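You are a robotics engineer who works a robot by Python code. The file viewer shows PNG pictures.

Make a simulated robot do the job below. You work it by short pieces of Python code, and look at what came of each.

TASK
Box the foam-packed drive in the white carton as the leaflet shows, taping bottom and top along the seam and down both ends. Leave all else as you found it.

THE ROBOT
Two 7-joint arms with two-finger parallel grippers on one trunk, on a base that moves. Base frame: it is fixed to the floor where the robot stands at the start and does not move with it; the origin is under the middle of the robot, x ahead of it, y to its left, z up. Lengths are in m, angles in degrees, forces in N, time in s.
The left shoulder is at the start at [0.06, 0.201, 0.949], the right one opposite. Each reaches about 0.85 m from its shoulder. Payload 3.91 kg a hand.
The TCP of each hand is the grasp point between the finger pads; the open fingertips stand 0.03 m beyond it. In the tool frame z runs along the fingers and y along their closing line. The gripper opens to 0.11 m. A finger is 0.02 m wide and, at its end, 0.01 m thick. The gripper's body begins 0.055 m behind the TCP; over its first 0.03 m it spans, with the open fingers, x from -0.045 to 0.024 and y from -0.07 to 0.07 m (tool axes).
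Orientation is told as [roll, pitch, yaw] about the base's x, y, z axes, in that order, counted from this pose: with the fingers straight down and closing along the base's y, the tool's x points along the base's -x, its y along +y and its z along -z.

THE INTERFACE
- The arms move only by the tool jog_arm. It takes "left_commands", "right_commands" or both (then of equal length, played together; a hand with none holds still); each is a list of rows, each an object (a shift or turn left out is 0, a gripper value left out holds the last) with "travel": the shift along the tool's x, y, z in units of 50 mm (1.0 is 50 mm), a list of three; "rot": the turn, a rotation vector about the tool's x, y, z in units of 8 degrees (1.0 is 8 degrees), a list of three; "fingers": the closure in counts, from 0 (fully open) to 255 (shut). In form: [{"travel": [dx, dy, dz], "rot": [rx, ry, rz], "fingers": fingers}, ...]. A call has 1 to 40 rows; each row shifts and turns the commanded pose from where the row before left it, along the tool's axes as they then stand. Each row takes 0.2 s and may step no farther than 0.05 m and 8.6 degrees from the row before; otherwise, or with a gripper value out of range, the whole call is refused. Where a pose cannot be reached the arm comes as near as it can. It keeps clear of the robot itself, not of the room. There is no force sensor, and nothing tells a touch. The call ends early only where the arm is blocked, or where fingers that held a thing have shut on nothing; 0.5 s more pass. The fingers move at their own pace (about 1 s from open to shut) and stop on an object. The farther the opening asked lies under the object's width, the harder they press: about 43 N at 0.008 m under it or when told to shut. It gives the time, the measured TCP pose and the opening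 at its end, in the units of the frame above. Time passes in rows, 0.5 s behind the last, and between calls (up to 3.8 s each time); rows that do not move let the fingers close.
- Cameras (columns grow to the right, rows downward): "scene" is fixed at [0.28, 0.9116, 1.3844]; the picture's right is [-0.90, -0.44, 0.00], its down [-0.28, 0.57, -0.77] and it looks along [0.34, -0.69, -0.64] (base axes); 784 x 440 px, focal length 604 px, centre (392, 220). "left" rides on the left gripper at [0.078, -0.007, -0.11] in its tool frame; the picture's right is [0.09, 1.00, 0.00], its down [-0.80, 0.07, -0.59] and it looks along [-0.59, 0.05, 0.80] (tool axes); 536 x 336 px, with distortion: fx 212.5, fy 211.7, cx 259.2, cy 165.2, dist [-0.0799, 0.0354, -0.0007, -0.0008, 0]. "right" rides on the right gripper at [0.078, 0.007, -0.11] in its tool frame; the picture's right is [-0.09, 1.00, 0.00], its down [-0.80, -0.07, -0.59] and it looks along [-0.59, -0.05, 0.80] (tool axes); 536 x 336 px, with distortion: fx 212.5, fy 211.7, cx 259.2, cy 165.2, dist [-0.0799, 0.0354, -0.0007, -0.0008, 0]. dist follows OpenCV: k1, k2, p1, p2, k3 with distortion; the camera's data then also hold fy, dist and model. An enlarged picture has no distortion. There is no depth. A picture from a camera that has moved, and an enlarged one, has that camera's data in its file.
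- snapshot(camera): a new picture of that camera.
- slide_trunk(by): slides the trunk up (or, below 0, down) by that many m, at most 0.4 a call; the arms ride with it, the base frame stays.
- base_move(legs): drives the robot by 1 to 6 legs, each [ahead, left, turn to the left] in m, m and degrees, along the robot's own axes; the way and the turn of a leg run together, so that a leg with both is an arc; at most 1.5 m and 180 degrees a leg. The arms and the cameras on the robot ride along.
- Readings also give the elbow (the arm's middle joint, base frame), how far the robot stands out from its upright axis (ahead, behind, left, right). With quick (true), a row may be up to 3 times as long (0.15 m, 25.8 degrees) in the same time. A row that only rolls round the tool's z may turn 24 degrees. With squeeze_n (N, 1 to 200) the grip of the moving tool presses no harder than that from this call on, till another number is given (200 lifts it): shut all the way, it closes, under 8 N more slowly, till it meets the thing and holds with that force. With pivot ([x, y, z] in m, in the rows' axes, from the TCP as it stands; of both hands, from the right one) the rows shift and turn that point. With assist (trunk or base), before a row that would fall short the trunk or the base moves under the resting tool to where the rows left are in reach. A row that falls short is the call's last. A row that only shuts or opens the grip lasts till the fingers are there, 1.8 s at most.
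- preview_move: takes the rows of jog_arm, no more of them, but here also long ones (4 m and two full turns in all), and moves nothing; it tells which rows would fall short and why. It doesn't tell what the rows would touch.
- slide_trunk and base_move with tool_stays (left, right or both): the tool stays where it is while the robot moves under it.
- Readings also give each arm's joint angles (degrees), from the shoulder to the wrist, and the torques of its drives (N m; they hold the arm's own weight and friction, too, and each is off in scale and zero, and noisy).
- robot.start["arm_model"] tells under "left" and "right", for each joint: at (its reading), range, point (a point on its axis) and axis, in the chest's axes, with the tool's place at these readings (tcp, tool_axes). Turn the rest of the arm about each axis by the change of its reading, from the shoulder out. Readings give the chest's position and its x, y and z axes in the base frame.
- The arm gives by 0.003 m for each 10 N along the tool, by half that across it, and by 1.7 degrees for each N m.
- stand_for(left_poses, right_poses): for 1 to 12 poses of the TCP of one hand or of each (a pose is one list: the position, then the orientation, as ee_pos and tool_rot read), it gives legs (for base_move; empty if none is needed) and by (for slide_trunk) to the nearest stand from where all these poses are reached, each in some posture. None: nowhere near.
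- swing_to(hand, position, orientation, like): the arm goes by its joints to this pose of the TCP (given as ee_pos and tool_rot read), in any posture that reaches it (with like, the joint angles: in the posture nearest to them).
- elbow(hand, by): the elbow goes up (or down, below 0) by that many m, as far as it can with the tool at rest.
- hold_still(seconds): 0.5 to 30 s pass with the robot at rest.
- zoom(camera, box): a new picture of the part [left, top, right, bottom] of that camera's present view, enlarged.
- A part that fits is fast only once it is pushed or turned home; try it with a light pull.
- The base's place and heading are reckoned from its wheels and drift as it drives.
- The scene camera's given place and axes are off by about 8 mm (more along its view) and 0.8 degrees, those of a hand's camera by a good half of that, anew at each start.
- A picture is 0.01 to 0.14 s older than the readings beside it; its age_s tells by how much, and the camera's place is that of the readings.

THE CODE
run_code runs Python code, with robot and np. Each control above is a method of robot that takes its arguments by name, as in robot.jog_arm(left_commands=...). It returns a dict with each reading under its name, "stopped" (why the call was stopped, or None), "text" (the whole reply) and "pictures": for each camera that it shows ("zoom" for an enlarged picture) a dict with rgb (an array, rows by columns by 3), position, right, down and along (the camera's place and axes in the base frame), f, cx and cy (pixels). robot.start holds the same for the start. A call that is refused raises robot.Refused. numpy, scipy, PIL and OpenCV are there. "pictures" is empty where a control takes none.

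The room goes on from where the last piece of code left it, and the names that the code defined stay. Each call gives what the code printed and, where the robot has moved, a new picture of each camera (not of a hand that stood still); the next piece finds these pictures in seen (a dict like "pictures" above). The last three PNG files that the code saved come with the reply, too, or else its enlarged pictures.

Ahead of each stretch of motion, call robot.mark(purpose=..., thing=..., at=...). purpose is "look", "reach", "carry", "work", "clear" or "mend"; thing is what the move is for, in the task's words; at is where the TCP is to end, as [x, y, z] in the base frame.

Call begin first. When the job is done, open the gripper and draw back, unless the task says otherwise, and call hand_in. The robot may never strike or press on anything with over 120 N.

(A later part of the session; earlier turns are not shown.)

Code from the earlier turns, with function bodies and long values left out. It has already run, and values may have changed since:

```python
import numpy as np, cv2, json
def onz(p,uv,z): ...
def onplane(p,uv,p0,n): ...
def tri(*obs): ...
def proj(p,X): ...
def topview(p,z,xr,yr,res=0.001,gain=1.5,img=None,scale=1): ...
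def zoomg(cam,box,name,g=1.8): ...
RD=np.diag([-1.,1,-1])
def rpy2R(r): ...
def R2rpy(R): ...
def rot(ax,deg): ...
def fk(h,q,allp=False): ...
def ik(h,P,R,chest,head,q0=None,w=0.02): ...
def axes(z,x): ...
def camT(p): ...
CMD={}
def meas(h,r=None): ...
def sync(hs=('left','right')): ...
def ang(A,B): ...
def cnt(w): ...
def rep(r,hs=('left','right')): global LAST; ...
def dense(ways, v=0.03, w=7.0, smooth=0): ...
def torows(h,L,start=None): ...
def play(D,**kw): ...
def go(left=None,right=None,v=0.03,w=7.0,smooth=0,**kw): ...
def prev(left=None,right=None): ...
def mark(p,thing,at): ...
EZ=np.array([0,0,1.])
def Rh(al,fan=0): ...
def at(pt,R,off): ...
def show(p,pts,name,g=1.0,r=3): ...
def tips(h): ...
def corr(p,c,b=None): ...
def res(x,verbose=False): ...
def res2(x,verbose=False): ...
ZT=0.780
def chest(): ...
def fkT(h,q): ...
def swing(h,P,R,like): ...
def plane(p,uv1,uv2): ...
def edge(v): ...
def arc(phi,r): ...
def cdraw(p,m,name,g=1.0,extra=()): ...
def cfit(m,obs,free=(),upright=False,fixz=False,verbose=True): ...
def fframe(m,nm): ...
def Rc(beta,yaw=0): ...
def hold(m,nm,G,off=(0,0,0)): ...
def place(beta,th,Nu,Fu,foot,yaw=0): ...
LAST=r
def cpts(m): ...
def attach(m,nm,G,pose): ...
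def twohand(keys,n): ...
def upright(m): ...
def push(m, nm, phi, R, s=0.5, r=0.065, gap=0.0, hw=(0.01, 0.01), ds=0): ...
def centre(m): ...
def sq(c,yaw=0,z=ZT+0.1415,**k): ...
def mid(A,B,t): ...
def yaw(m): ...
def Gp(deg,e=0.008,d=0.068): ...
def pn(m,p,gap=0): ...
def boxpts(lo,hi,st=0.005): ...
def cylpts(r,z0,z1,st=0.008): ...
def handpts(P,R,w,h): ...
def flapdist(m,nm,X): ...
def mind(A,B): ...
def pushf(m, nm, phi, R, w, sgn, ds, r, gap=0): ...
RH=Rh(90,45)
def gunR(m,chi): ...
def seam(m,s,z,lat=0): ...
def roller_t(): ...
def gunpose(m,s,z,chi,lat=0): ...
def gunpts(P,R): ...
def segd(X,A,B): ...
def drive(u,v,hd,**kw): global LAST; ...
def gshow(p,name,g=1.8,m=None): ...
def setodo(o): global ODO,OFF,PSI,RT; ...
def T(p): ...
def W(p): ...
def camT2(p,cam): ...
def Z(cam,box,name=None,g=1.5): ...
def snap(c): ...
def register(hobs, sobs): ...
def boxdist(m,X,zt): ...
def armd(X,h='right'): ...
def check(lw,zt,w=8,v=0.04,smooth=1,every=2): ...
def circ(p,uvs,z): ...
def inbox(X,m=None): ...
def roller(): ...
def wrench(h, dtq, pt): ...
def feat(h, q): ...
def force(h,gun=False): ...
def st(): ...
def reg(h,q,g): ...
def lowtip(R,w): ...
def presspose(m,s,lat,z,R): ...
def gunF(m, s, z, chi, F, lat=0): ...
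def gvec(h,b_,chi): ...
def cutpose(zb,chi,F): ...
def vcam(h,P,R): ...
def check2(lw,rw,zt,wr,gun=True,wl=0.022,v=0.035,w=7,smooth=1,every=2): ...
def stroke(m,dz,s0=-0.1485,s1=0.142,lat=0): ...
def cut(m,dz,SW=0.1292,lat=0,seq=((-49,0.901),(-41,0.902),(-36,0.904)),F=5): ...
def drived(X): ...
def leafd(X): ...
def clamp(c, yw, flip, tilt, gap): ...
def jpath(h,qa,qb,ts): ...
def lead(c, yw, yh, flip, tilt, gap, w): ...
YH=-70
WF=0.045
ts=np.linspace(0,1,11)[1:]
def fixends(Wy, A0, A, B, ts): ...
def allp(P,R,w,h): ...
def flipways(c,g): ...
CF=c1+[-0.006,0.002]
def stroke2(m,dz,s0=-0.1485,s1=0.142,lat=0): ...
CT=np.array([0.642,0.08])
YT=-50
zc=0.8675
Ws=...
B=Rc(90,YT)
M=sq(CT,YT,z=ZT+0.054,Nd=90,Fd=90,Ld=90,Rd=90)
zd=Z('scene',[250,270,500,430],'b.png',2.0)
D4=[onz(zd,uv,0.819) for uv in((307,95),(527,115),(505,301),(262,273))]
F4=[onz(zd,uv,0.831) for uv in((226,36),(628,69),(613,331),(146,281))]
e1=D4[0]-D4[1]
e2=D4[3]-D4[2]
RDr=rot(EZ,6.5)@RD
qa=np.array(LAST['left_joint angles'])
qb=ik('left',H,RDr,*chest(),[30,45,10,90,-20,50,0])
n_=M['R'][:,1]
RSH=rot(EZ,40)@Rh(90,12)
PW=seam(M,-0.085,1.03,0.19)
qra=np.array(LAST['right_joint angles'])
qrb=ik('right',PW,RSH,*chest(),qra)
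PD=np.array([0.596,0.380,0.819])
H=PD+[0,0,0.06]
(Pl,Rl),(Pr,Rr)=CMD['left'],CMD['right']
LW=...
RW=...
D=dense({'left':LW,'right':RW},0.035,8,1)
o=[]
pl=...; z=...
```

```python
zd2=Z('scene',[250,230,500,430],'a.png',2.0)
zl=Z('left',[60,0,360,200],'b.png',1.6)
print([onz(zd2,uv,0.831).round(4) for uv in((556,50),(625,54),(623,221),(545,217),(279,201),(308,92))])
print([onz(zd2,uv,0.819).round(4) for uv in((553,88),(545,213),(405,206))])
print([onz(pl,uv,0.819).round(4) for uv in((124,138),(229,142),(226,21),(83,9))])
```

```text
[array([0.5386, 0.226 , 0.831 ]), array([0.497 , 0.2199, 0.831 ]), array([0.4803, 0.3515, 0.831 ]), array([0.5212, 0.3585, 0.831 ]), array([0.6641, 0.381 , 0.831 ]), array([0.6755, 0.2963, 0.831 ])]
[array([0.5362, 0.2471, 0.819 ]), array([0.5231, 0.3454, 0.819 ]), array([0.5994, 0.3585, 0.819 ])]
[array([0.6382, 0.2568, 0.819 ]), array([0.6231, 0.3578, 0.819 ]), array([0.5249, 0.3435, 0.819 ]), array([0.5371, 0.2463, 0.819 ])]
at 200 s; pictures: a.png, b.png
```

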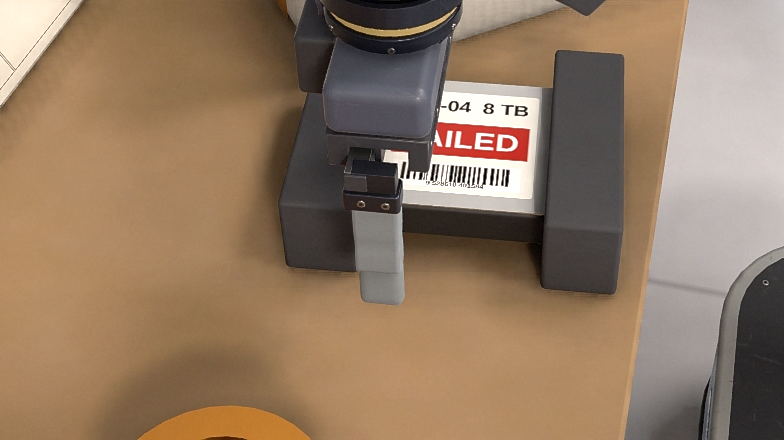

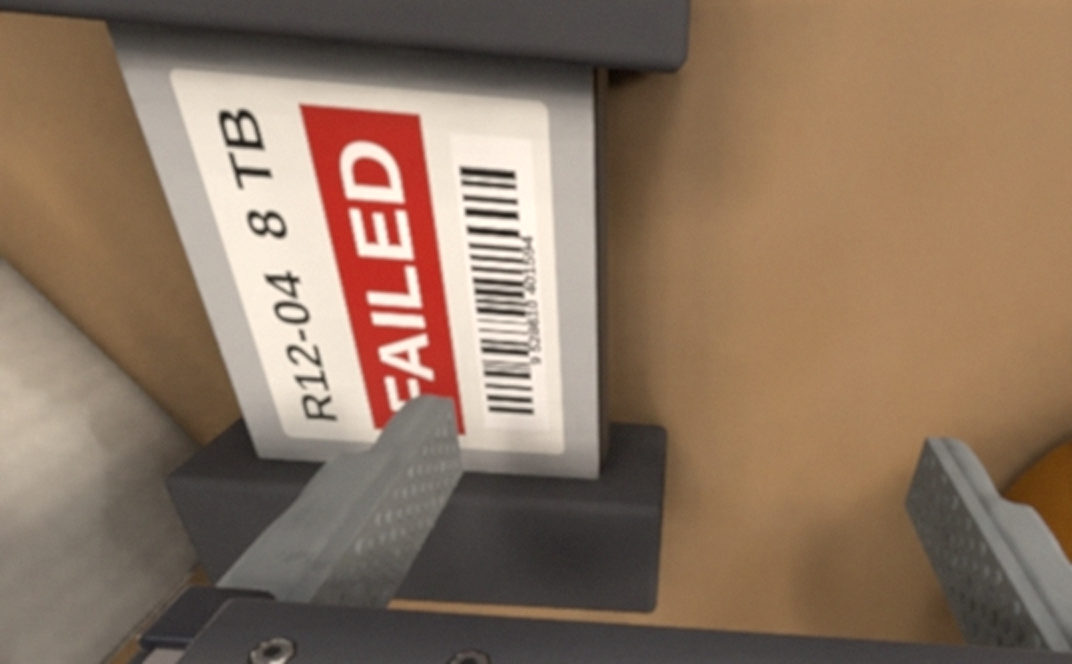

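```python
Q=[onz(zl,uv,0.8185) for uv in((257,457),(600,476),(591,66),(107,20))];print(np.round(Q,4),np.mean(Q,0))
for a_,b_ in((0,3),(1,2)): e=Q[a_]-Q[b_];print(np.degrees(np.arctan2(e[1],e[0])))
print(np.linalg.norm(Q[0]-Q[1]),np.linalg.norm(Q[2]-Q[3]))
RDr=rot(EZ,7.8)@RD;PD=np.array([0.5825,0.3008,0.816])
print(boxdist(M,allp(PD,RDr,.11,'left'),.977))
mark('reach','foam-packed drive',PD)
go(left=[(PD+[0,0.008,0.06],RDr),(PD+[0,0,0.042],RDr)],v=0.03,smooth=1)
pl=snap('left');zl=Z('left',[130,0,390,190],'a.png',1.6)
zd2=Z('scene',[250,230,500,430],'b.png',2.0)
```

```text
[[0.6379 0.256  0.8185]
 [0.6242 0.357  0.8185]
 [0.5231 0.3434 0.8185]
 [0.5355 0.2443 0.8185]] [0.5802 0.3002 0.8185]
6.5505221019596895
7.688586913978928
0.10193525527993998 0.09989421455554093
0.04067353723013728
t 201.0 stopped: None chest [0.1503 0.0516 1.0781]
  left [0.5801 0.3008 0.8591] err mm [-2.4 -0.   1.1] deg [0.2 0.  0.1] w 0.1102 
     q [8.5, 37.8, 1.7, 110.0, -38.2, 35.8, 32.7] tq [-3.93, -12.11, 1.89, -2.57, 0.0, 0.02, 0.07] elb [0.41 0.37 1.32]
at 201 s; pictures: scene, left, a.png, b.png
```

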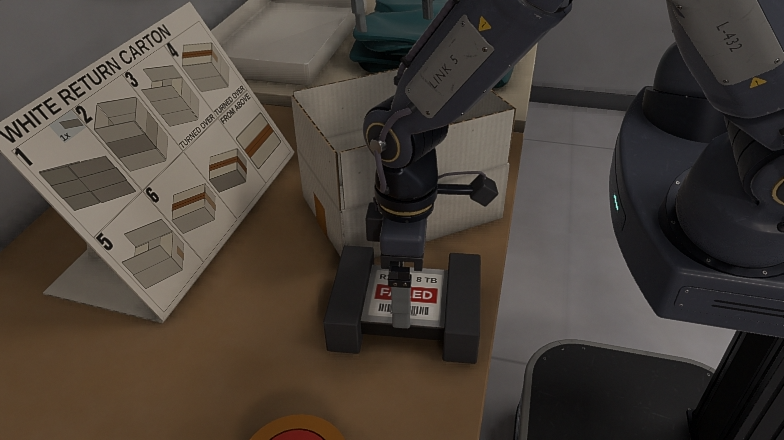

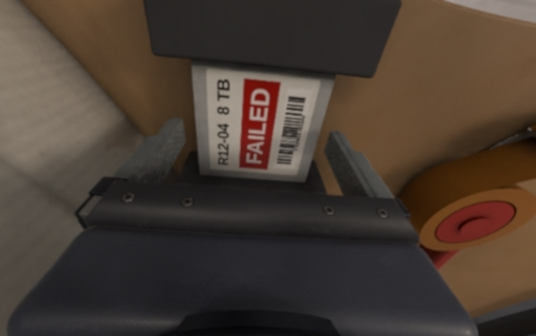

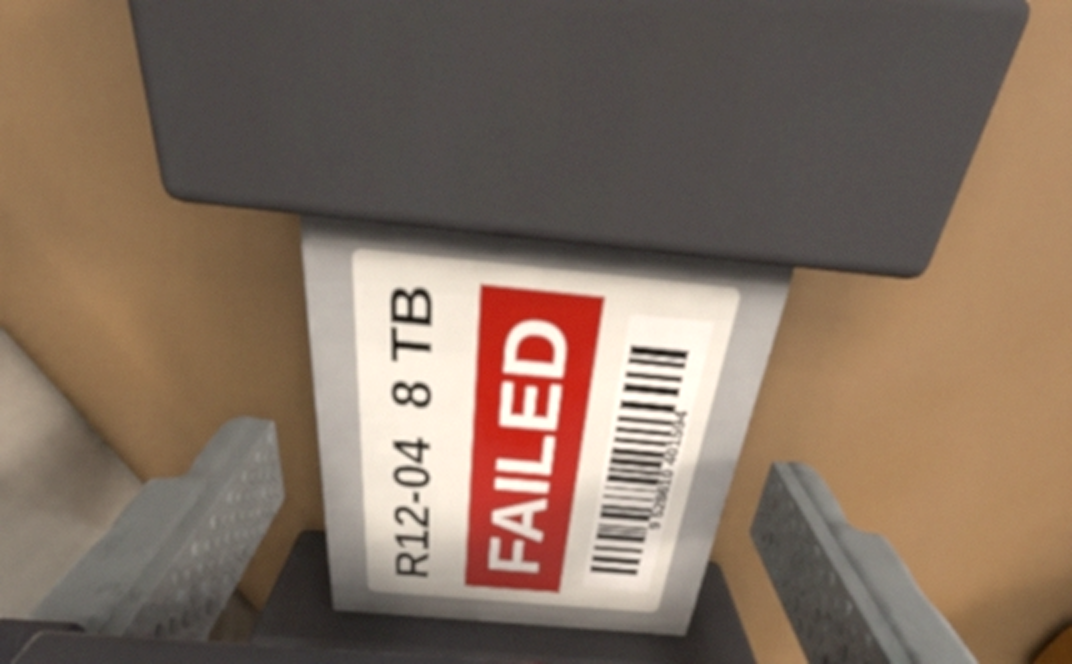

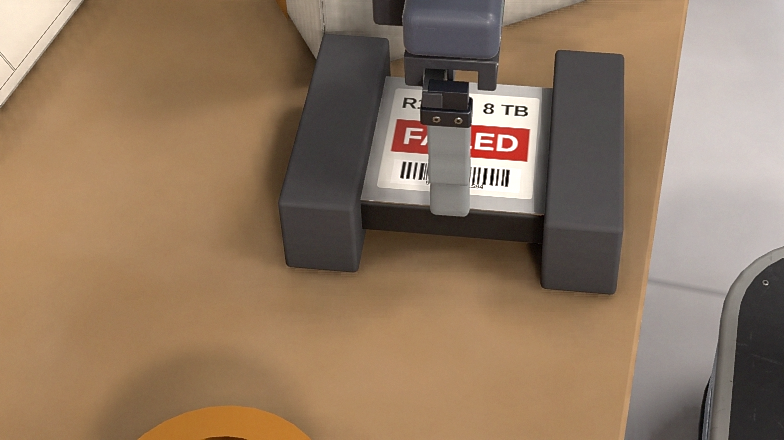

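```python
mark('reach','foam-packed drive',PD)
go(left=[(PD,RDr,None,3),(PD,RDr,0.0,1)],squeeze_n=40)
print(force('left'))
pl=snap('left');P,R=meas('left')
zl=Z('left',[60,0,470,220],'a.png',1.6)
```

```text
t 203.0 stopped: None chest [0.1504 0.0517 1.078 ]
  left [0.581  0.3017 0.8173] err mm [-1.5  0.9  1.3] deg [0.3 0.1 0.1] w 0.1015 
     q [8.3, 44.1, -1.4, 108.9, -40.9, 29.9, 34.9] tq [-4.03, -13.02, 2.28, -2.32, 0.08, 0.07, 0.0] elb [0.44 0.37 1.3 ]
[ 0.2595  0.1447 -2.7601]
at 203 s; pictures: scene, left, a.png
```

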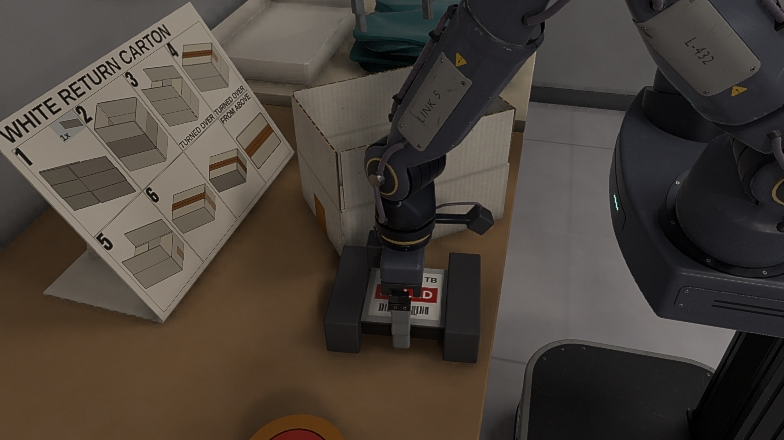

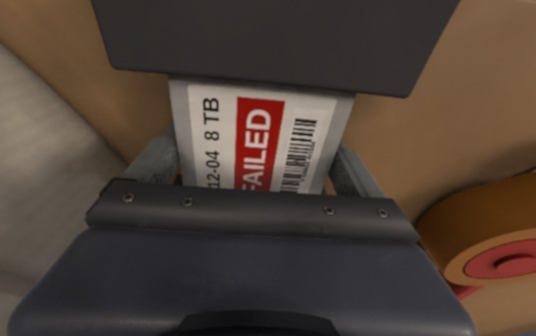

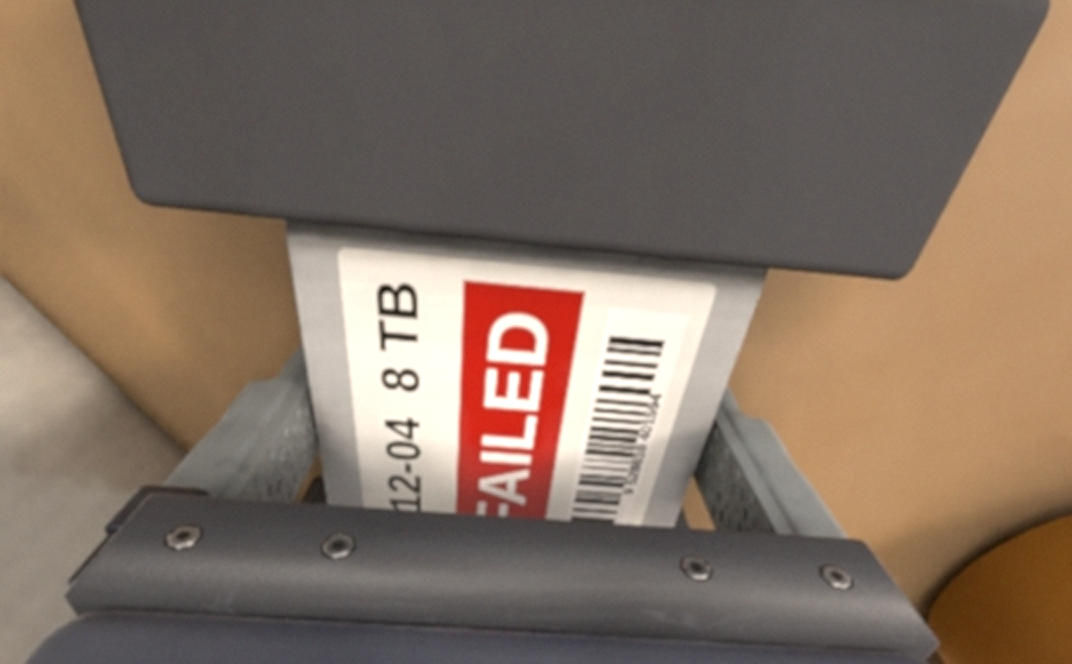

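```python
RB=rot(EZ,40)@RD;PB=seam(M,0.002,1.035,0.0)
def drvpts(P,R): return P+boxpts((-.0935,-.07,-.014),(.0935,.07,.0375))@R.T
LW=[(PD+[-0.002,0.008,0.02],RDr,None,2),(np.array([0.578,0.315,0.93]),mid(RDr,RB,0.25)),(np.array([0.585,0.29,1.02]),mid(RDr,RB,0.55)),(np.array([0.60,0.235,1.048]),mid(RDr,RB,0.7)),(np.array([0.632,0.12,1.048]),mid(RDr,RB,0.95)),(PB,RB)]
Hr=handpts(*meas('right'),0.11,'right');o=[]
for p,r,_ in dense({'left':LW},0.035,8,1)['left']:
    X=drvpts(p,r);o.append([round(1000*x) for x in(boxdist(M,X,0.977),mind({'d':X,**handpts(p,r,.1,'left')},Hr))])
print(o);prev(left=LW);print(ik('left',PB,RB,*chest(),LAST['left_joint angles']))
if np.min(o[2:])>=14:
    mark('carry','foam-packed drive',seam(M,0,0.824))
    go(left=LW,v=0.035,w=8,smooth=1);print(force('left'))
    pl=snap('left');cdraw(pl,M,'a.png',1.5)
    pr=snap('right');cdraw(pr,M,'b.png',1.5)
```

```text
[[9, 325], [13, 326], [18, 326], [25, 325], [31, 325], [32, 311], [27, 294], [23, 280], [15, 259], [26, 230], [33, 201], [33, 171], [33, 141], [33, 112], [30, 88], [24, 69], [20, 59]]
every row is in reach
(array([-24.,  41.,   4.,  81., -22.,  69.,  77.]), 0.0, array([0.4104, 0.2571, 1.3502]))
t 207.0 stopped: None chest [0.1503 0.0521 1.0782]
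  left [0.6423 0.0804 1.0356] err mm [-1.2 -0.9  0.6] deg [-0.  -0.3  0.1] w 0.1015 
     q [-21.0, 40.3, 9.5, 81.9, -25.4, 69.9, 80.0] tq [-5.26, -15.03, 3.06, -6.96, 0.04, 0.03, 0.09] elb [0.41 0.27 1.35]
[ 0.0533  0.0456 -5.7584]
at 207 s; pictures: scene, left, a.png, b.png
```

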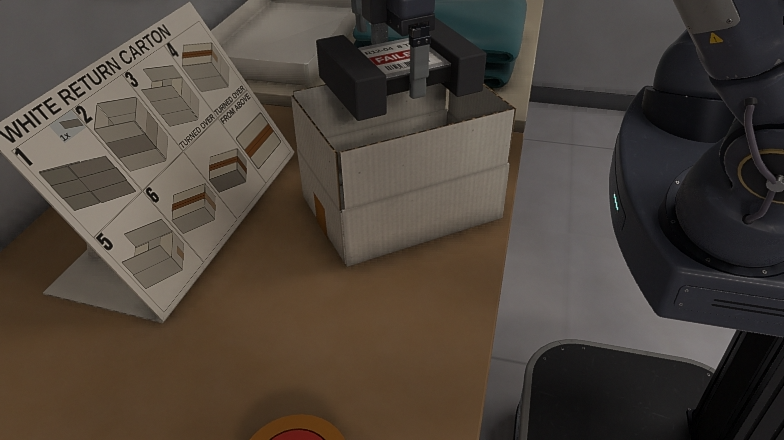

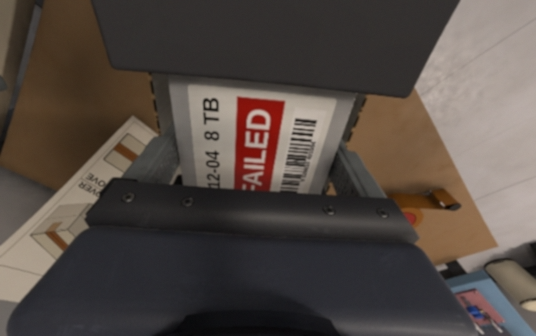

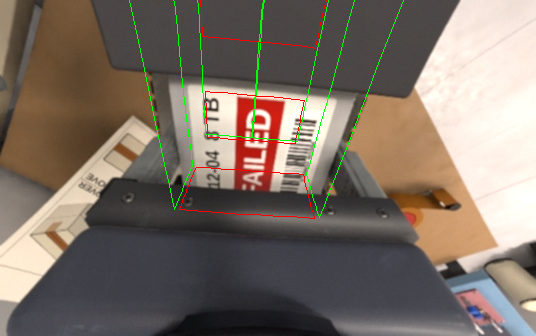

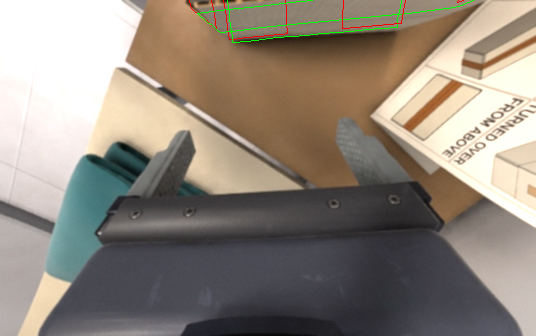

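```python
z=Z('scene',[240,30,560,290],'a.png',1.6);cdraw(z,M,'b.png',1.5)
```

```text
at 207 s; pictures: a.png, b.png
```

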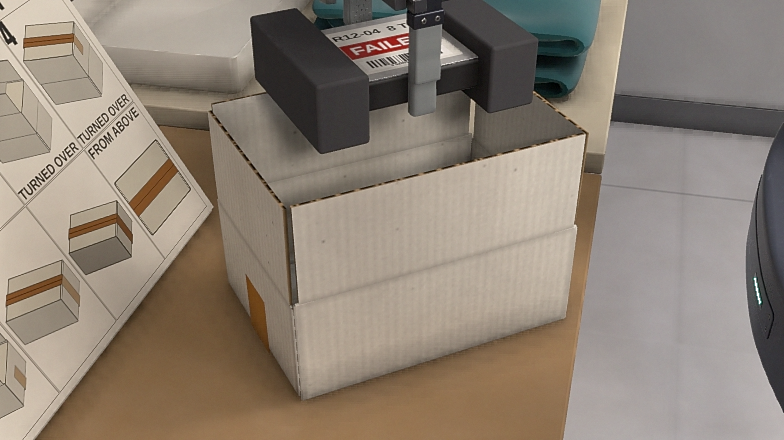

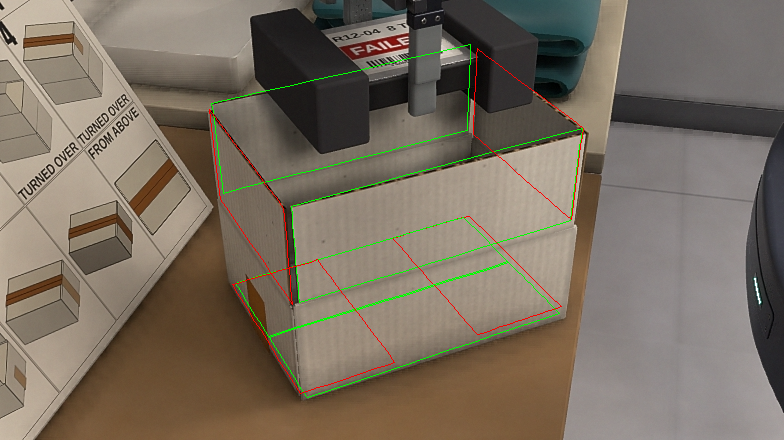

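```python
M=cfit(M,[(z,{'Nu0t':(290,206),'Nu1t':(585,132),'Fu3t':(212,103),'Lu3t':(209,110),'Nu0c':(296,304),'Nu1c':(576,225),'Nd0c':(304,398),'Nd1c':(566,317)})],upright=True,fixz=True);print(centre(M),yaw(M))
RB=rot(EZ,90+yaw(M))@RD;PB=seam(M,0.003,0.823,0.001)
mark('carry','foam-packed drive',PB)
go(left=[(PB+[0,0,0.19],RB),(PB+[0,0,0.03],RB),(PB+[0,0,0.008],RB),(PB,RB,None,2)],v=0.03)
print(force('left'),inbox(meas('left')[0]))
```

```text
res mm [ 0.1  0.9 -0.3 -0.5  1.9  0.3  1.9 -0.2 -1.1  0.8 -0.  -1.4 -1.   1.9 -1.7 -1. ]
{'P': array([0.6843, 0.2346, 0.834 ]), 'R': array([[-0.7771,  0.6294, -0.    ],
       [-0.6294, -0.7771,  0.    ],
       [ 0.    ,  0.    ,  1.    ]]), 'th': 90, 'Nd': 90, 'Fd': 90, 'Ld': 90, 'Rd': 90}
[0.6392 0.0829 0.8855] -50.99347100725437
t 209.2 stopped: None chest [0.1503 0.0521 1.0781]
  left [0.6411 0.0832 0.8239] err mm [-1.1 -0.8  0.9] deg [-0.   0.2  0. ] w 0.1015 
     q [-16.7, 60.8, 2.8, 88.4, -32.9, 42.3, 83.9] tq [-6.09, -15.19, 2.56, -3.85, 0.13, -0.21, 0.26] elb [0.49 0.23 1.26]
[-0.2627  1.1059 -1.669 ] [0.0016 0.0009 0.8239]
at 209 s; pictures: scene, left
```

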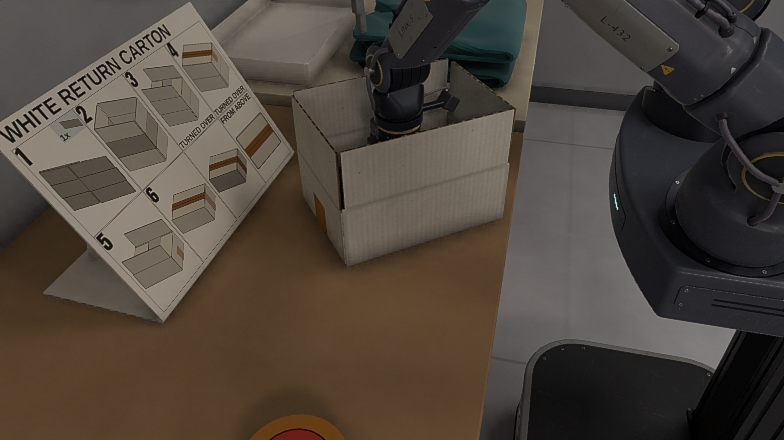

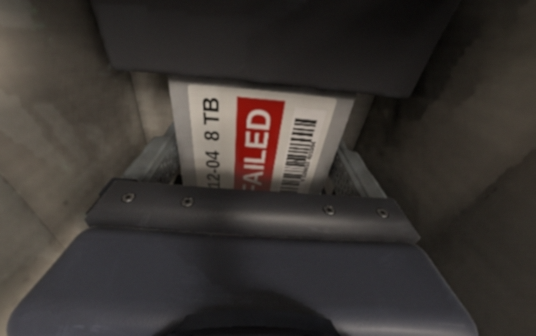

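```python
n_=M['R'][:,1];t_=-M['R'][:,0]
def lean(a,b,x): return axes(-EZ+np.tan(np.radians(a))*t_+np.tan(np.radians(b))*n_,x)
RLf=lean(-20,6,-n_);RSH=lean(0,-4,-n_)
pL=lambda p,gap=0:push(M,'Lu',p,RLf,r=0.058,gap=gap,ds=0.035)
pR=lambda p,gap=0,r=0.07:pushf(M,'Ru',p,RSH,0.11,-1,0.028,r,gap)
ql=[-10,50,0,70,-30,60,0];qr=LAST['right_joint angles']
for a_,b_ in((0,0),(30,0),(60,0),(90,30),(95,60),(95,80),(95,90)):
    A_=handpts(pL(a_),RLf,0,'left');B_=handpts(pR(b_),RSH,.11,'right');XA=np.vstack(list(A_.values()));XB=np.vstack(list(B_.values()))
    sl=ik('left',pL(a_),RLf,*chest(),ql);sr=ik('right',pR(b_),RSH,*chest(),qr);ql,qr=sl[0],sr[0]
    m=dict(M,Lu=a_,Ru=b_)
    pa=fkT('left',ql)[2];pb=fkT('right',qr)[2]
    print(a_,b_,inbox(pL(a_)).round(3),inbox(pR(b_)).round(3),[round(1000*x) for x in(mind(A_,B_),flapdist(m,'Nu',XA),flapdist(m,'Fu',XB),flapdist(m,'Lu',XB),leafd(XA),segd(XB,pa[3],pa[5])-.05,segd(np.array([pb[5]]),pa[3],pa[5]))],ql,sl[1],qr,sr[1])
```

```text
0 0 [ 0.153 -0.038  0.976] [-0.078  0.03   0.982] [124, 44, 51, 137, 175, 192, 308] [  6.  55.  16.  56. -15.  82. -39.] 0.0 [ -9.  40.  21.  95. -32.  61.  97.] 0.0
30 0 [ 0.119 -0.038  0.968] [-0.078  0.03   0.982] [91, 42, 51, 93, 193, 165, 281] [  5.  52.  16.  66. -14.  76. -37.] 0.0 [-10.  40.  20.  95. -31.  61.  97.] 0.0
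60 0 [ 0.094 -0.038  0.943] [-0.078  0.03   0.982] [70, 26, 51, 72, 197, 137, 260] [  4.  51.  15.  73. -14.  70. -35.] 0.0 [-11.  40.  19.  95. -30.  61.  96.] 0.0
90 30 [ 0.085 -0.038  0.916] [-0.042  0.03   0.976] [43, 22, 51, 66, 189, 95, 234] [  4.  53.  14.  75. -14.  66. -35.] 0.0 [-13.  45.  17.  88. -30.  63.  95.] 0.0
95 60 [ 0.085 -0.038  0.912] [-0.014  0.03   0.951] [20, 21, 44, 45, 187, 76, 204] [  4.  53.  14.  75. -14.  65. -35.] 0.0 [-15.  51.  15.  82. -30.  62.  95.] 0.0
95 80 [ 0.085 -0.038  0.912] [-0.003  0.03   0.927] [12, 21, 26, 20, 187, 79, 185] [  4.  53.  14.  75. -14.  65. -35.] 0.0 [-16.  55.  14.  80. -30.  60.  94.] 0.0
95 90 [ 0.085 -0.038  0.912] [-0.002  0.03   0.915] [12, 21, 14, 7, 187, 85, 188] [  4.  53.  14.  75. -14.  65. -35.] 0.0 [-16.  56.  12.  80. -29.  58.  94.] 0.0
at 209 s; pictures: none, as the robot has not moved
```

```python
RLf=lean(-25,8,-n_)
(Pr,Rr)=CMD['right']
L0=pL(0,0.012);R0=pR(0,0.010)
LW=[(PB+[0,0,0.105],RB),(seam(M,0.025,1.0,-0.008),mid(RB,RLf,0.35),0.0),(seam(M,0.085,1.035,-0.025),mid(RB,RLf,0.7)),(np.r_[L0[:2],1.025]+0.004*t_,RLf),(L0,RLf)]
RW=[(Pr,Rr),(Pr,Rr),(seam(M,-0.088,1.035,0.125),mid(Rr,RSH,0.5)),(np.r_[R0[:2],1.028],RSH),(R0,RSH)]
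def fl4(m,X): return min(flapdist(m,k,X) for k in('Nu','Fu','Lu','Ru'))
def chk(LW,RW,wl,wr,m=None,v=0.035,w=8,smooth=1):
    m=m or M;D=dense({'left':LW,'right':RW},v,w,smooth);o=[]
    for (p,r,_),(p2,r2,_) in zip(D['left'],D['right']):
        A_=handpts(p,r,wl,'left');B_=handpts(p2,r2,wr,'right')
        o.append([round(1000*x) for x in(mind(A_,B_),fl4(m,np.vstack(list(A_.values()))),fl4(m,np.vstack(list(B_.values()))))])
    print(o);return np.array(o)
o=chk(LW,RW,0.11,0.11);o=chk(LW,RW,0.0,0.11)
```

```text
[[107, 17, 92], [93, 17, 92], [90, 17, 92], [97, 17, 92], [102, 14, 92], [97, 13, 92], [98, 15, 92], [102, 18, 84], [104, 21, 68], [106, 22, 54], [104, 11, 41], [102, 12, 31], [102, 23, 26], [107, 44, 30], [117, 59, 28], [123, 43, 18], [121, 28, 11], [120, 24, 11]]
[[107, 27, 92], [93, 27, 92], [90, 27, 92], [97, 30, 92], [109, 37, 92], [105, 49, 92], [107, 63, 92], [111, 64, 84], [113, 63, 68], [118, 62, 54], [120, 56, 41], [121, 44, 31], [126, 30, 26], [136, 24, 30], [150, 30, 28], [158, 23, 18], [156, 14, 11], [155, 13, 11]]
at 209 s; pictures: none, as the robot has not moved
```

```python
mark('clear','foam-packed drive',PB+[0,0,0.105])
go(left=[(PB-[0,0,0.001],RB,None,1),(PB-[0,0,0.001],RB,0.11,1),(PB+[0,0,0.045],RB)],squeeze_n=200)
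mark('reach','short top flaps of the carton',L0)
go(left=LW,right=RW,v=0.035,w=8,smooth=1)
z=Z('scene',[240,0,560,270]);cdraw(z,M,'a.png',1.5,tips('left'))
pl=snap('left');cdraw(pl,M,'b.png',1.5);pr=snap('right');cdraw(pr,M,'c.png',1.5)
print(force('left')@M['R'],force('right')@M['R'])
```

```text
t 210.9 stopped: None chest [0.1501 0.0519 1.078 ]
  left [0.6411 0.0828 0.8685] err mm [-1.1 -1.2  0.5] deg [ 0.3 -0.2  0. ] w 0.1101 
     q [-18.0, 55.3, 3.7, 89.4, -31.1, 46.8, 82.9] tq [-5.19, -13.94, 2.32, -4.19, 0.06, 0.13, 0.11] elb [0.47 0.24 1.29]
t 215.3 stopped: None chest [0.1509 0.0535 1.0779]
  left [0.7446 0.2185 0.976 ] err mm [-0.4  0.   1.6] deg [-0.1 -0.1  0.2] w 0.0 
     q [14.0, 61.1, 34.7, 49.5, -26.1, 90.0, -34.9] tq [-6.49, -17.31, 3.64, -3.79, 0.48, 0.25, 0.12] elb [0.5  0.38 1.21]
  right [0.5878 0.0052 0.9846] err mm [-1.8  1.3  2.2] deg [ 0.  -0.4  0.3] w 0.11 
     q [-6.2, 38.1, 24.5, 98.4, -33.4, 61.2, 98.7] tq [-5.4, -12.09, 4.19, -4.87, 0.1, 0.05, -0.02] elb [ 0.42 -0.22  1.34]
[ 0.2289  0.2303 -0.6465] [0.0405 0.0598 0.2103]
at 215 s; pictures: scene, right, left, a.png, b.png, c.png
```

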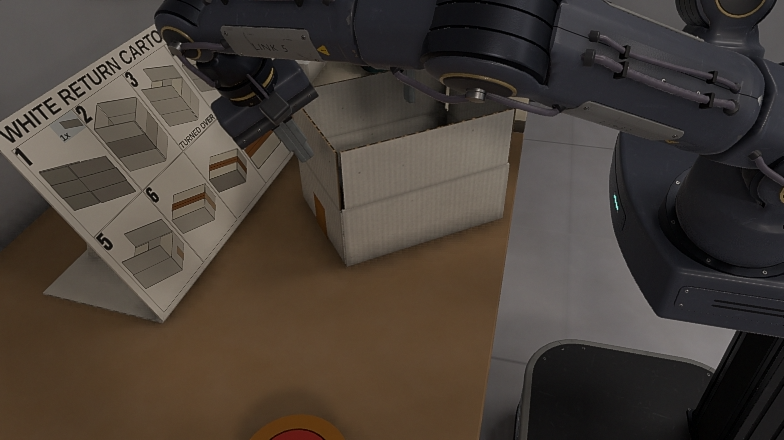

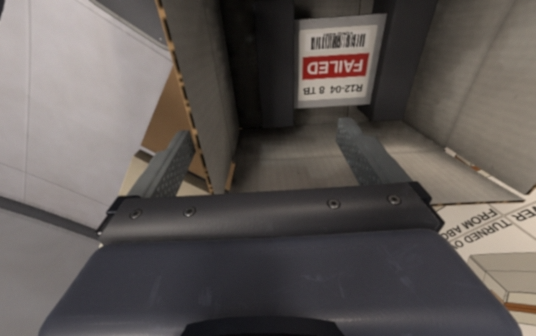

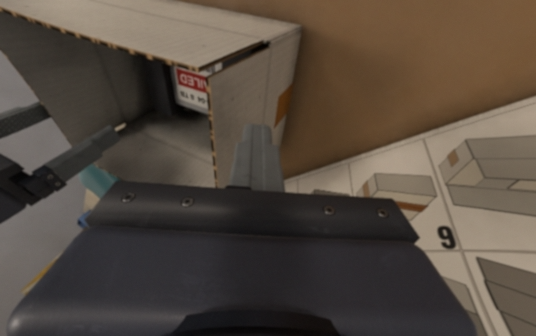

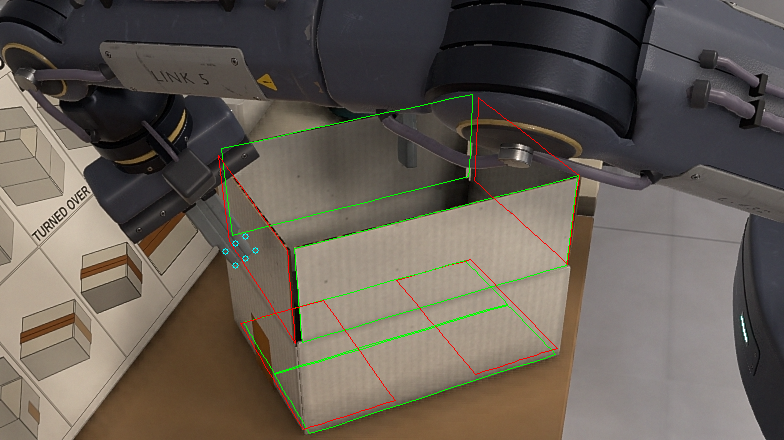

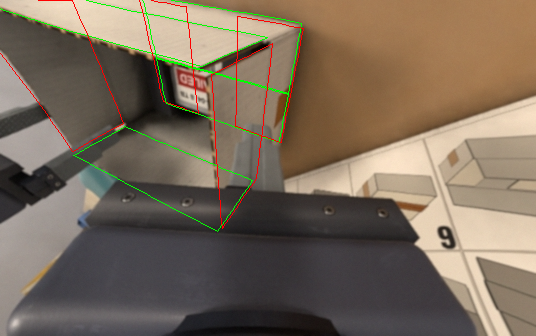

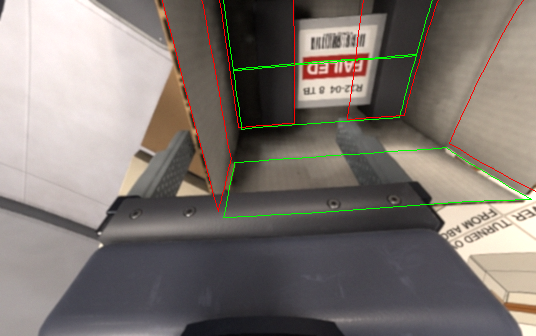

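```python
pR=lambda p,gap=0,r=0.07:pushf(M,'Ru',p,RSH,0.11,-1,0.025,r,gap)-[0,0,0.002]
S=[(0,0),(17,13),(35,25),(53,35),(70,45),(85,56),(95,68),(96,83)]
mark('work','short top flaps of the carton',pL(96))
go(left=[(pL(a_),RLf) for a_,b_ in S],right=[(pR(b_),RSH) for a_,b_ in S],v=0.02)
print(force('left')@M['R'],force('right')@M['R'])
M.update(Lu=95,Ru=83)
pl=snap('left');cdraw(pl,M,'b.png',1.5);pr=snap('right');cdraw(pr,M,'c.png',1.5)
```

```text
t 218.0 stopped: None chest [0.1503 0.0532 1.0779]
  left [0.6807 0.1665 0.9141] err mm [-2.6 -1.9  2.9] deg [-0.3  0.3  0.2] w 0.0 
     q [16.3, 58.2, 33.7, 73.0, -25.8, 71.2, -27.9] tq [-3.81, -14.96, 2.24, -3.31, -0.71, -0.2, 0.13] elb [0.48 0.39 1.22]
  right [0.6524 0.0604 0.9252] err mm [-1.8  0.4  3.6] deg [-0.2 -0.1  0.2] w 0.11 
     q [-11.9, 55.6, 20.2, 80.8, -36.0, 61.2, 98.5] tq [-5.98, -14.6, 4.05, -4.49, -0.04, -0.38, -0.05] elb [ 0.48 -0.16  1.28]
[3.6898 1.0136 4.5284] [ 1.8425 -0.1978  3.2161]
at 218 s; pictures: scene, right, left, b.png, c.png
```

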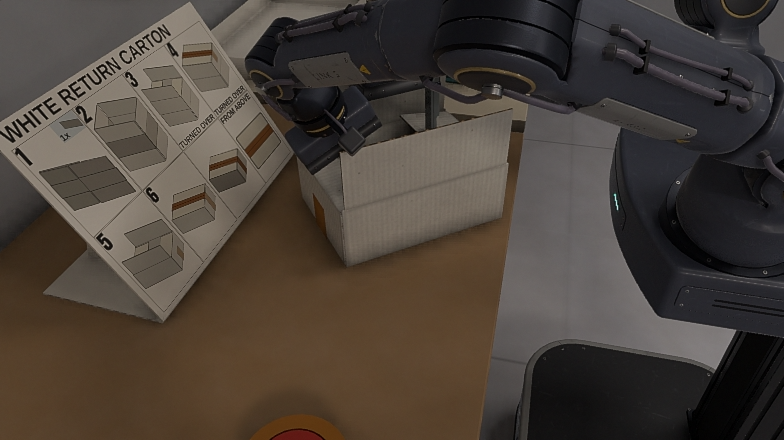

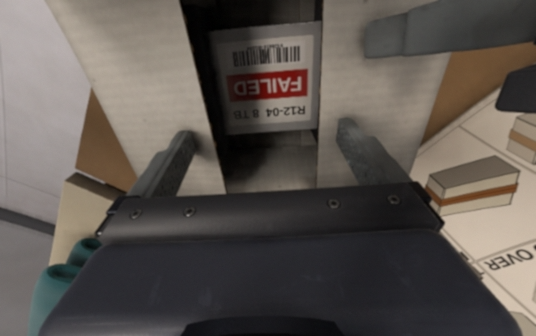

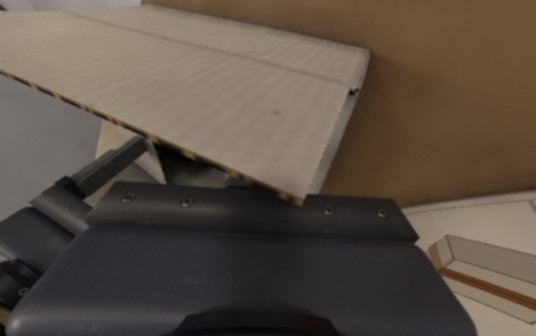

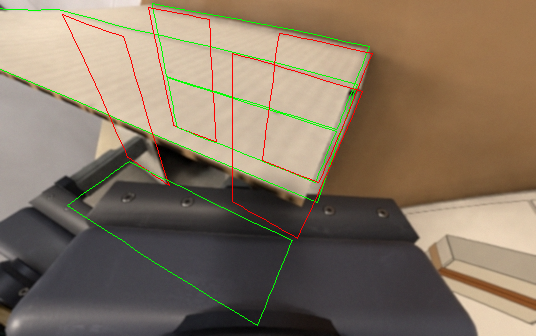

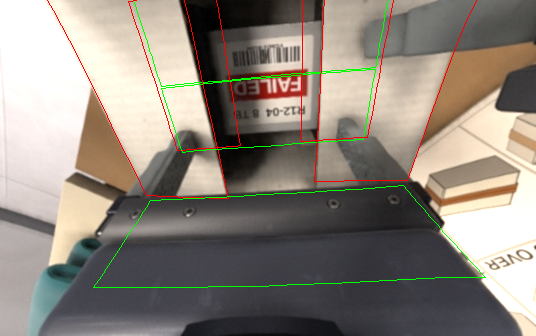

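```python
RN2=lean(-5,42,-n_)
pN=lambda p,gap=0:push(M,'Nu',p,RN2,ds=-0.088,r=0.063,gap=gap)
RHold=seam(M,0.0,0.866+0.03-0.004,0.025)
Pl,Rl=CMD['left']
LW=[(seam(M,0.115,0.945,-0.038),RLf),(seam(M,0.155,0.985,-0.07),mid(RLf,RN2,0.25)),(seam(M,0.15,0.995,-0.125),mid(RLf,RN2,0.6)),(seam(M,0.115,0.985,-0.145),mid(RLf,RN2,0.88)),(pN(0,0.008),RN2)]
RW=[(pR(92),RSH),(RHold,RSH),(RHold,RSH),(RHold,RSH),(RHold,RSH)]
m=dict(M,Lu=105,Ru=105)
o=chk(LW,RW,0,0.11,m)
B_=handpts(RHold+[0,0,.004],RSH,.11,'right');XB=np.vstack(list(B_.values()));ql=LAST['left_joint angles']
print(flapdist(m,'Fu',XB))
for a_ in(0,15,30,45,60,75,90):
    A_=handpts(pN(a_),RN2,0,'left');s_=ik('left',pN(a_),RN2,*chest(),ql);ql=s_[0]
    print(a_,round(mind(A_,B_),3),round(flapdist(dict(m,Nu=a_),'Nu',XB),3),ql,s_[1])
pF=lambda p,gap=0:pushf(M,'Fu',p,RH,0.09,1,0.095,0.064,gap);qr=LAST['right_joint angles']
for a_ in(0,15,30,45,60,75,90):
    B_=handpts(pF(a_),RH,.09,'right');s_=ik('right',pF(a_),RH,*chest(),qr);qr=s_[0]
    print(a_,inbox(pF(a_)).round(3),round(mind(A_,B_),3),{k:round(1000*flapdist(dict(m,Fu=a_),'Fu',x)) for k,x in B_.items()},inbox(B_['tip-'].mean(0)).round(3),qr,s_[1])
```

```text
[[26, 15, 20], [32, 23, 16], [48, 31, 10], [74, 19, 1], [95, 4, 0], [101, 5, 0], [104, 15, 0], [101, 23, 0], [83, 19, 0], [71, 9, 0]]
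0.01419383855884016
0 0.068 0.035 [ 54.  38.  56. 112. -26.  26. -42.] 0.0
15 0.053 0.03 [ 49.  39.  53. 110. -27.  25. -39.] 0.0
30 0.035 0.038 [ 44.  40.  50. 109. -28.  24. -37.] 0.0
45 0.02 0.032 [ 40.  42.  47. 107. -29.  22. -35.] 0.0
60 0.013 0.028 [ 38.  44.  44. 106. -30.  20. -35.] 0.0
75 0.013 0.02 [ 36.  46.  42. 106. -31.  19. -35.] 0.0
90 0.02 0.015 [ 36.  47.  40. 105. -32.  17. -35.] 0.0
0 [0.043 0.086 0.971] 0.093 {'tip+': 1, 'tip-': 34, 'sh+': 11, 'sh-': 15, 'rail': 17, 'box': 38, 'cam': 114, 'wrist': 78} [0.013 0.043 0.956] [ 14.  58.  36.  74.  -7.  51. 101.] 0.0
15 [0.043 0.067 0.971] 0.08 {'tip+': 1, 'tip-': 34, 'sh+': 14, 'sh-': 13, 'rail': 20, 'box': 44, 'cam': 118, 'wrist': 83} [0.013 0.024 0.956] [ 12.  57.  35.  77.  -6.  48. 102.] 0.0
30 [0.043 0.049 0.965] 0.067 {'tip+': 1, 'tip-': 30, 'sh+': 16, 'sh-': 13, 'rail': 24, 'box': 48, 'cam': 121, 'wrist': 87} [0.013 0.006 0.95 ] [ 11.  57.  34.  79.  -5.  45. 102.] 0.0
45 [0.043 0.034 0.955] 0.056 {'tip+': 1, 'tip-': 25, 'sh+': 17, 'sh-': 12, 'rail': 30, 'box': 53, 'cam': 126, 'wrist': 93} [ 0.013 -0.009  0.94 ] [  9.  57.  33.  82.  -4.  42. 102.] 0.0
60 [0.043 0.024 0.944] 0.049 {'tip+': 1, 'tip-': 19, 'sh+': 17, 'sh-': 14, 'rail': 38, 'box': 56, 'cam': 135, 'wrist': 100} [ 0.013 -0.019  0.929] [  8.  58.  32.  83.  -3.  40. 101.] 0.0
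75 [0.043 0.016 0.931] 0.046 {'tip+': 1, 'tip-': 18, 'sh+': 16, 'sh-': 18, 'rail': 46, 'box': 55, 'cam': 143, 'wrist': 95} [ 0.013 -0.027  0.916] [  8.  59.  31.  84.  -2.  37. 100.] 0.0
90 [0.043 0.012 0.915] 0.041 {'tip+': 1, 'tip-': 23, 'sh+': 14, 'sh-': 23, 'rail': 52, 'box': 50, 'cam': 148, 'wrist': 82} [ 0.013 -0.031  0.9  ] [ 8. 60. 30. 84. -1. 35. 98.] 0.0
at 218 s; pictures: none, as the robot has not moved
```

```python
RN2=lean(-14,44,-n_)
pN=lambda p,gap=0:push(M,'Nu',p,RN2,ds=-0.088,r=0.063,gap=gap)-[0,0,0.0015]
LW=[(seam(M,0.115,0.947,-0.036),RLf),(seam(M,0.162,0.995,-0.062),mid(RLf,RN2,0.2)),(seam(M,0.16,1.008,-0.125),mid(RLf,RN2,0.6)),(seam(M,0.125,0.99,-0.148),mid(RLf,RN2,0.88)),(pN(0,0.008),RN2)]
o=chk(LW,RW,0,0.11,m)
B_=handpts(RHold+[0,0,.004],RSH,.11,'right');d=[round(mind(handpts(pN(a_),RN2,0,'left'),B_),3) for a_ in(0,30,45,60,75,90)];print(d)
if o[:,1].min()>=8 and min(d)>0.018:
    mark('reach','near long top flap of the carton',pN(0))
    go(left=LW,right=RW,v=0.035,w=8,smooth=1)
    print(force('left')@M['R'],force('right')@M['R'])
    M.update(Lu=104,Ru=104)
    z=Z('scene',[240,30,560,290]);cdraw(z,M,'a.png',1.5,tips('left'))
    pl=snap('left');cdraw(pl,M,'b.png',1.5);pr=snap('right');cdraw(pr,M,'c.png',1.5)
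```

```text
[[26, 16, 20], [31, 25, 16], [42, 35, 11], [62, 31, 5], [78, 27, 0], [97, 16, 0], [119, 15, 0], [120, 20, 0], [109, 26, 0], [97, 25, 0], [81, 15, 0], [74, 9, 0]]
[np.float64(0.071), np.float64(0.043), np.float64(0.031), np.float64(0.026), np.float64(0.024), np.float64(0.029)]
t 221.5 stopped: None chest [0.1498 0.0529 1.0788]
  left [0.6307 0.2412 0.9693] err mm [-0.4  0.1  0.1] deg [ 0.2 -0.1  0. ] w 0.0 
     q [54.4, 38.7, 53.1, 108.6, -10.9, 32.1, -52.3] tq [-4.04, -12.01, 4.65, -3.0, 0.4, -0.32, 0.16] elb [0.33 0.51 1.27]
  right [0.6548 0.062  0.8966] err mm [-0.2 -1.4  4.6] deg [-0.2 -0.5  0.1] w 0.11 
     q [-11.0, 58.5, 20.0, 81.1, -38.5, 58.1, 99.9] tq [-6.79, -12.93, 4.93, -2.81, 0.58, -0.48, 0.0] elb [ 0.49 -0.16  1.26]
[ 0.6308  0.965  -1.0761] [1.6835 3.0796 5.9516]
at 222 s; pictures: scene, right, left, a.png, b.png, c.png
```

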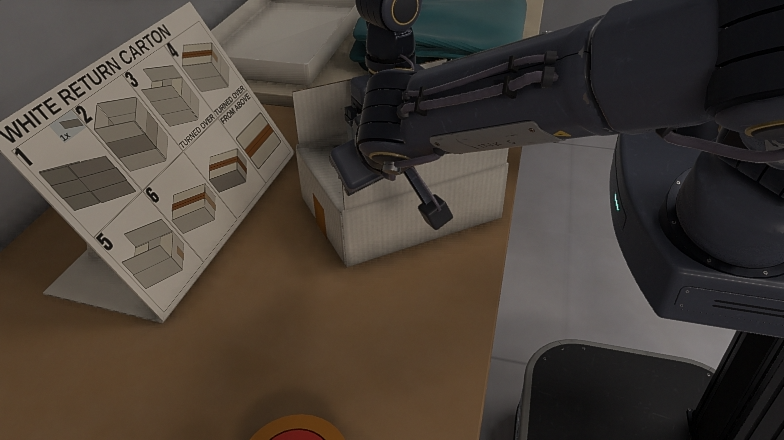

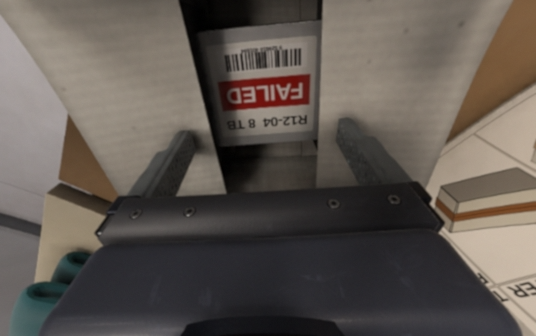

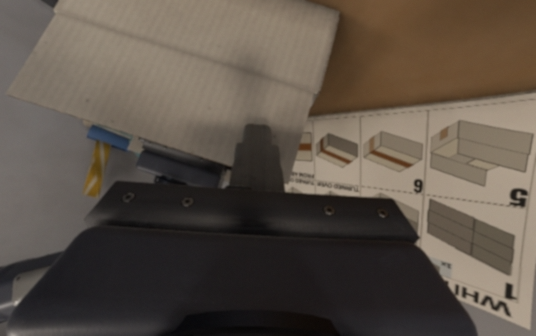

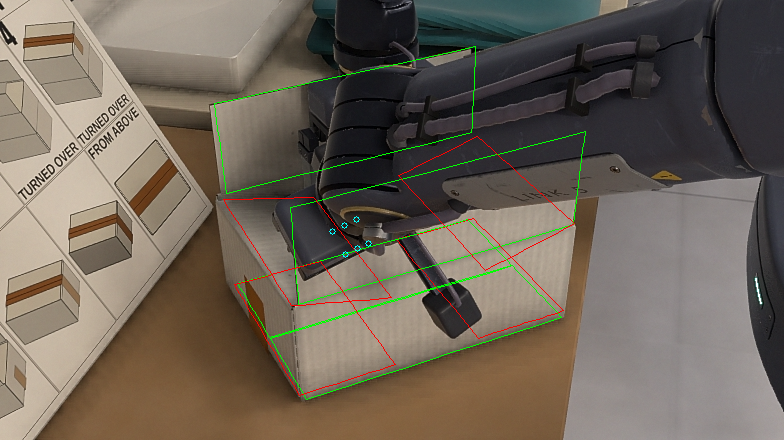

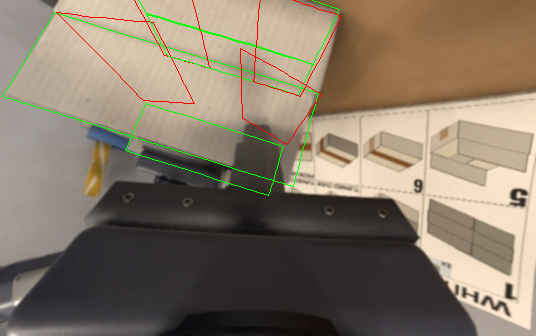

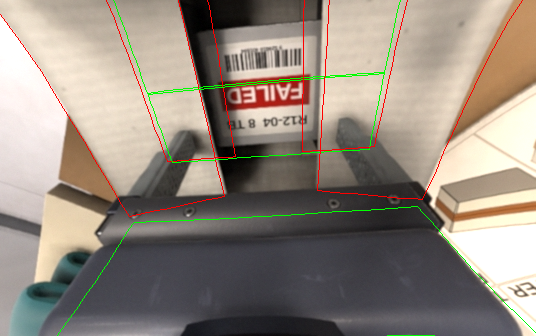

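```python
mark('work','near long top flap of the carton',pN(90))
go(left=[(pN(a_),RN2) for a_ in(0,12,25,38)],v=0.02)
print(force('left')@M['R'],force('right')@M['R'])
M.update(Nu=36)
z=Z('scene',[240,30,560,290]);cdraw(z,M,'a.png',1.5,tips('left'))
pl=snap('left');cdraw(pl,M,'b.png',1.5);pr=snap('right');cdraw(pr,M,'c.png',1.5)
```

```text
t 222.8 stopped: None chest [0.1495 0.053  1.0789]
  left [0.6631 0.2009 0.9611] err mm [-1.5  1.1  1.7] deg [ 0.2 -0.2  0.1] w 0.0 
     q [42.7, 42.7, 47.2, 103.9, -13.3, 29.0, -46.6] tq [-3.91, -10.58, 4.31, -2.28, 0.2, -0.54, 0.09] elb [0.38 0.48 1.26]
[ 0.8506 -2.8731  4.6284] [1.742  3.5979 5.683 ]
at 223 s; pictures: scene, left, a.png, b.png, c.png
```

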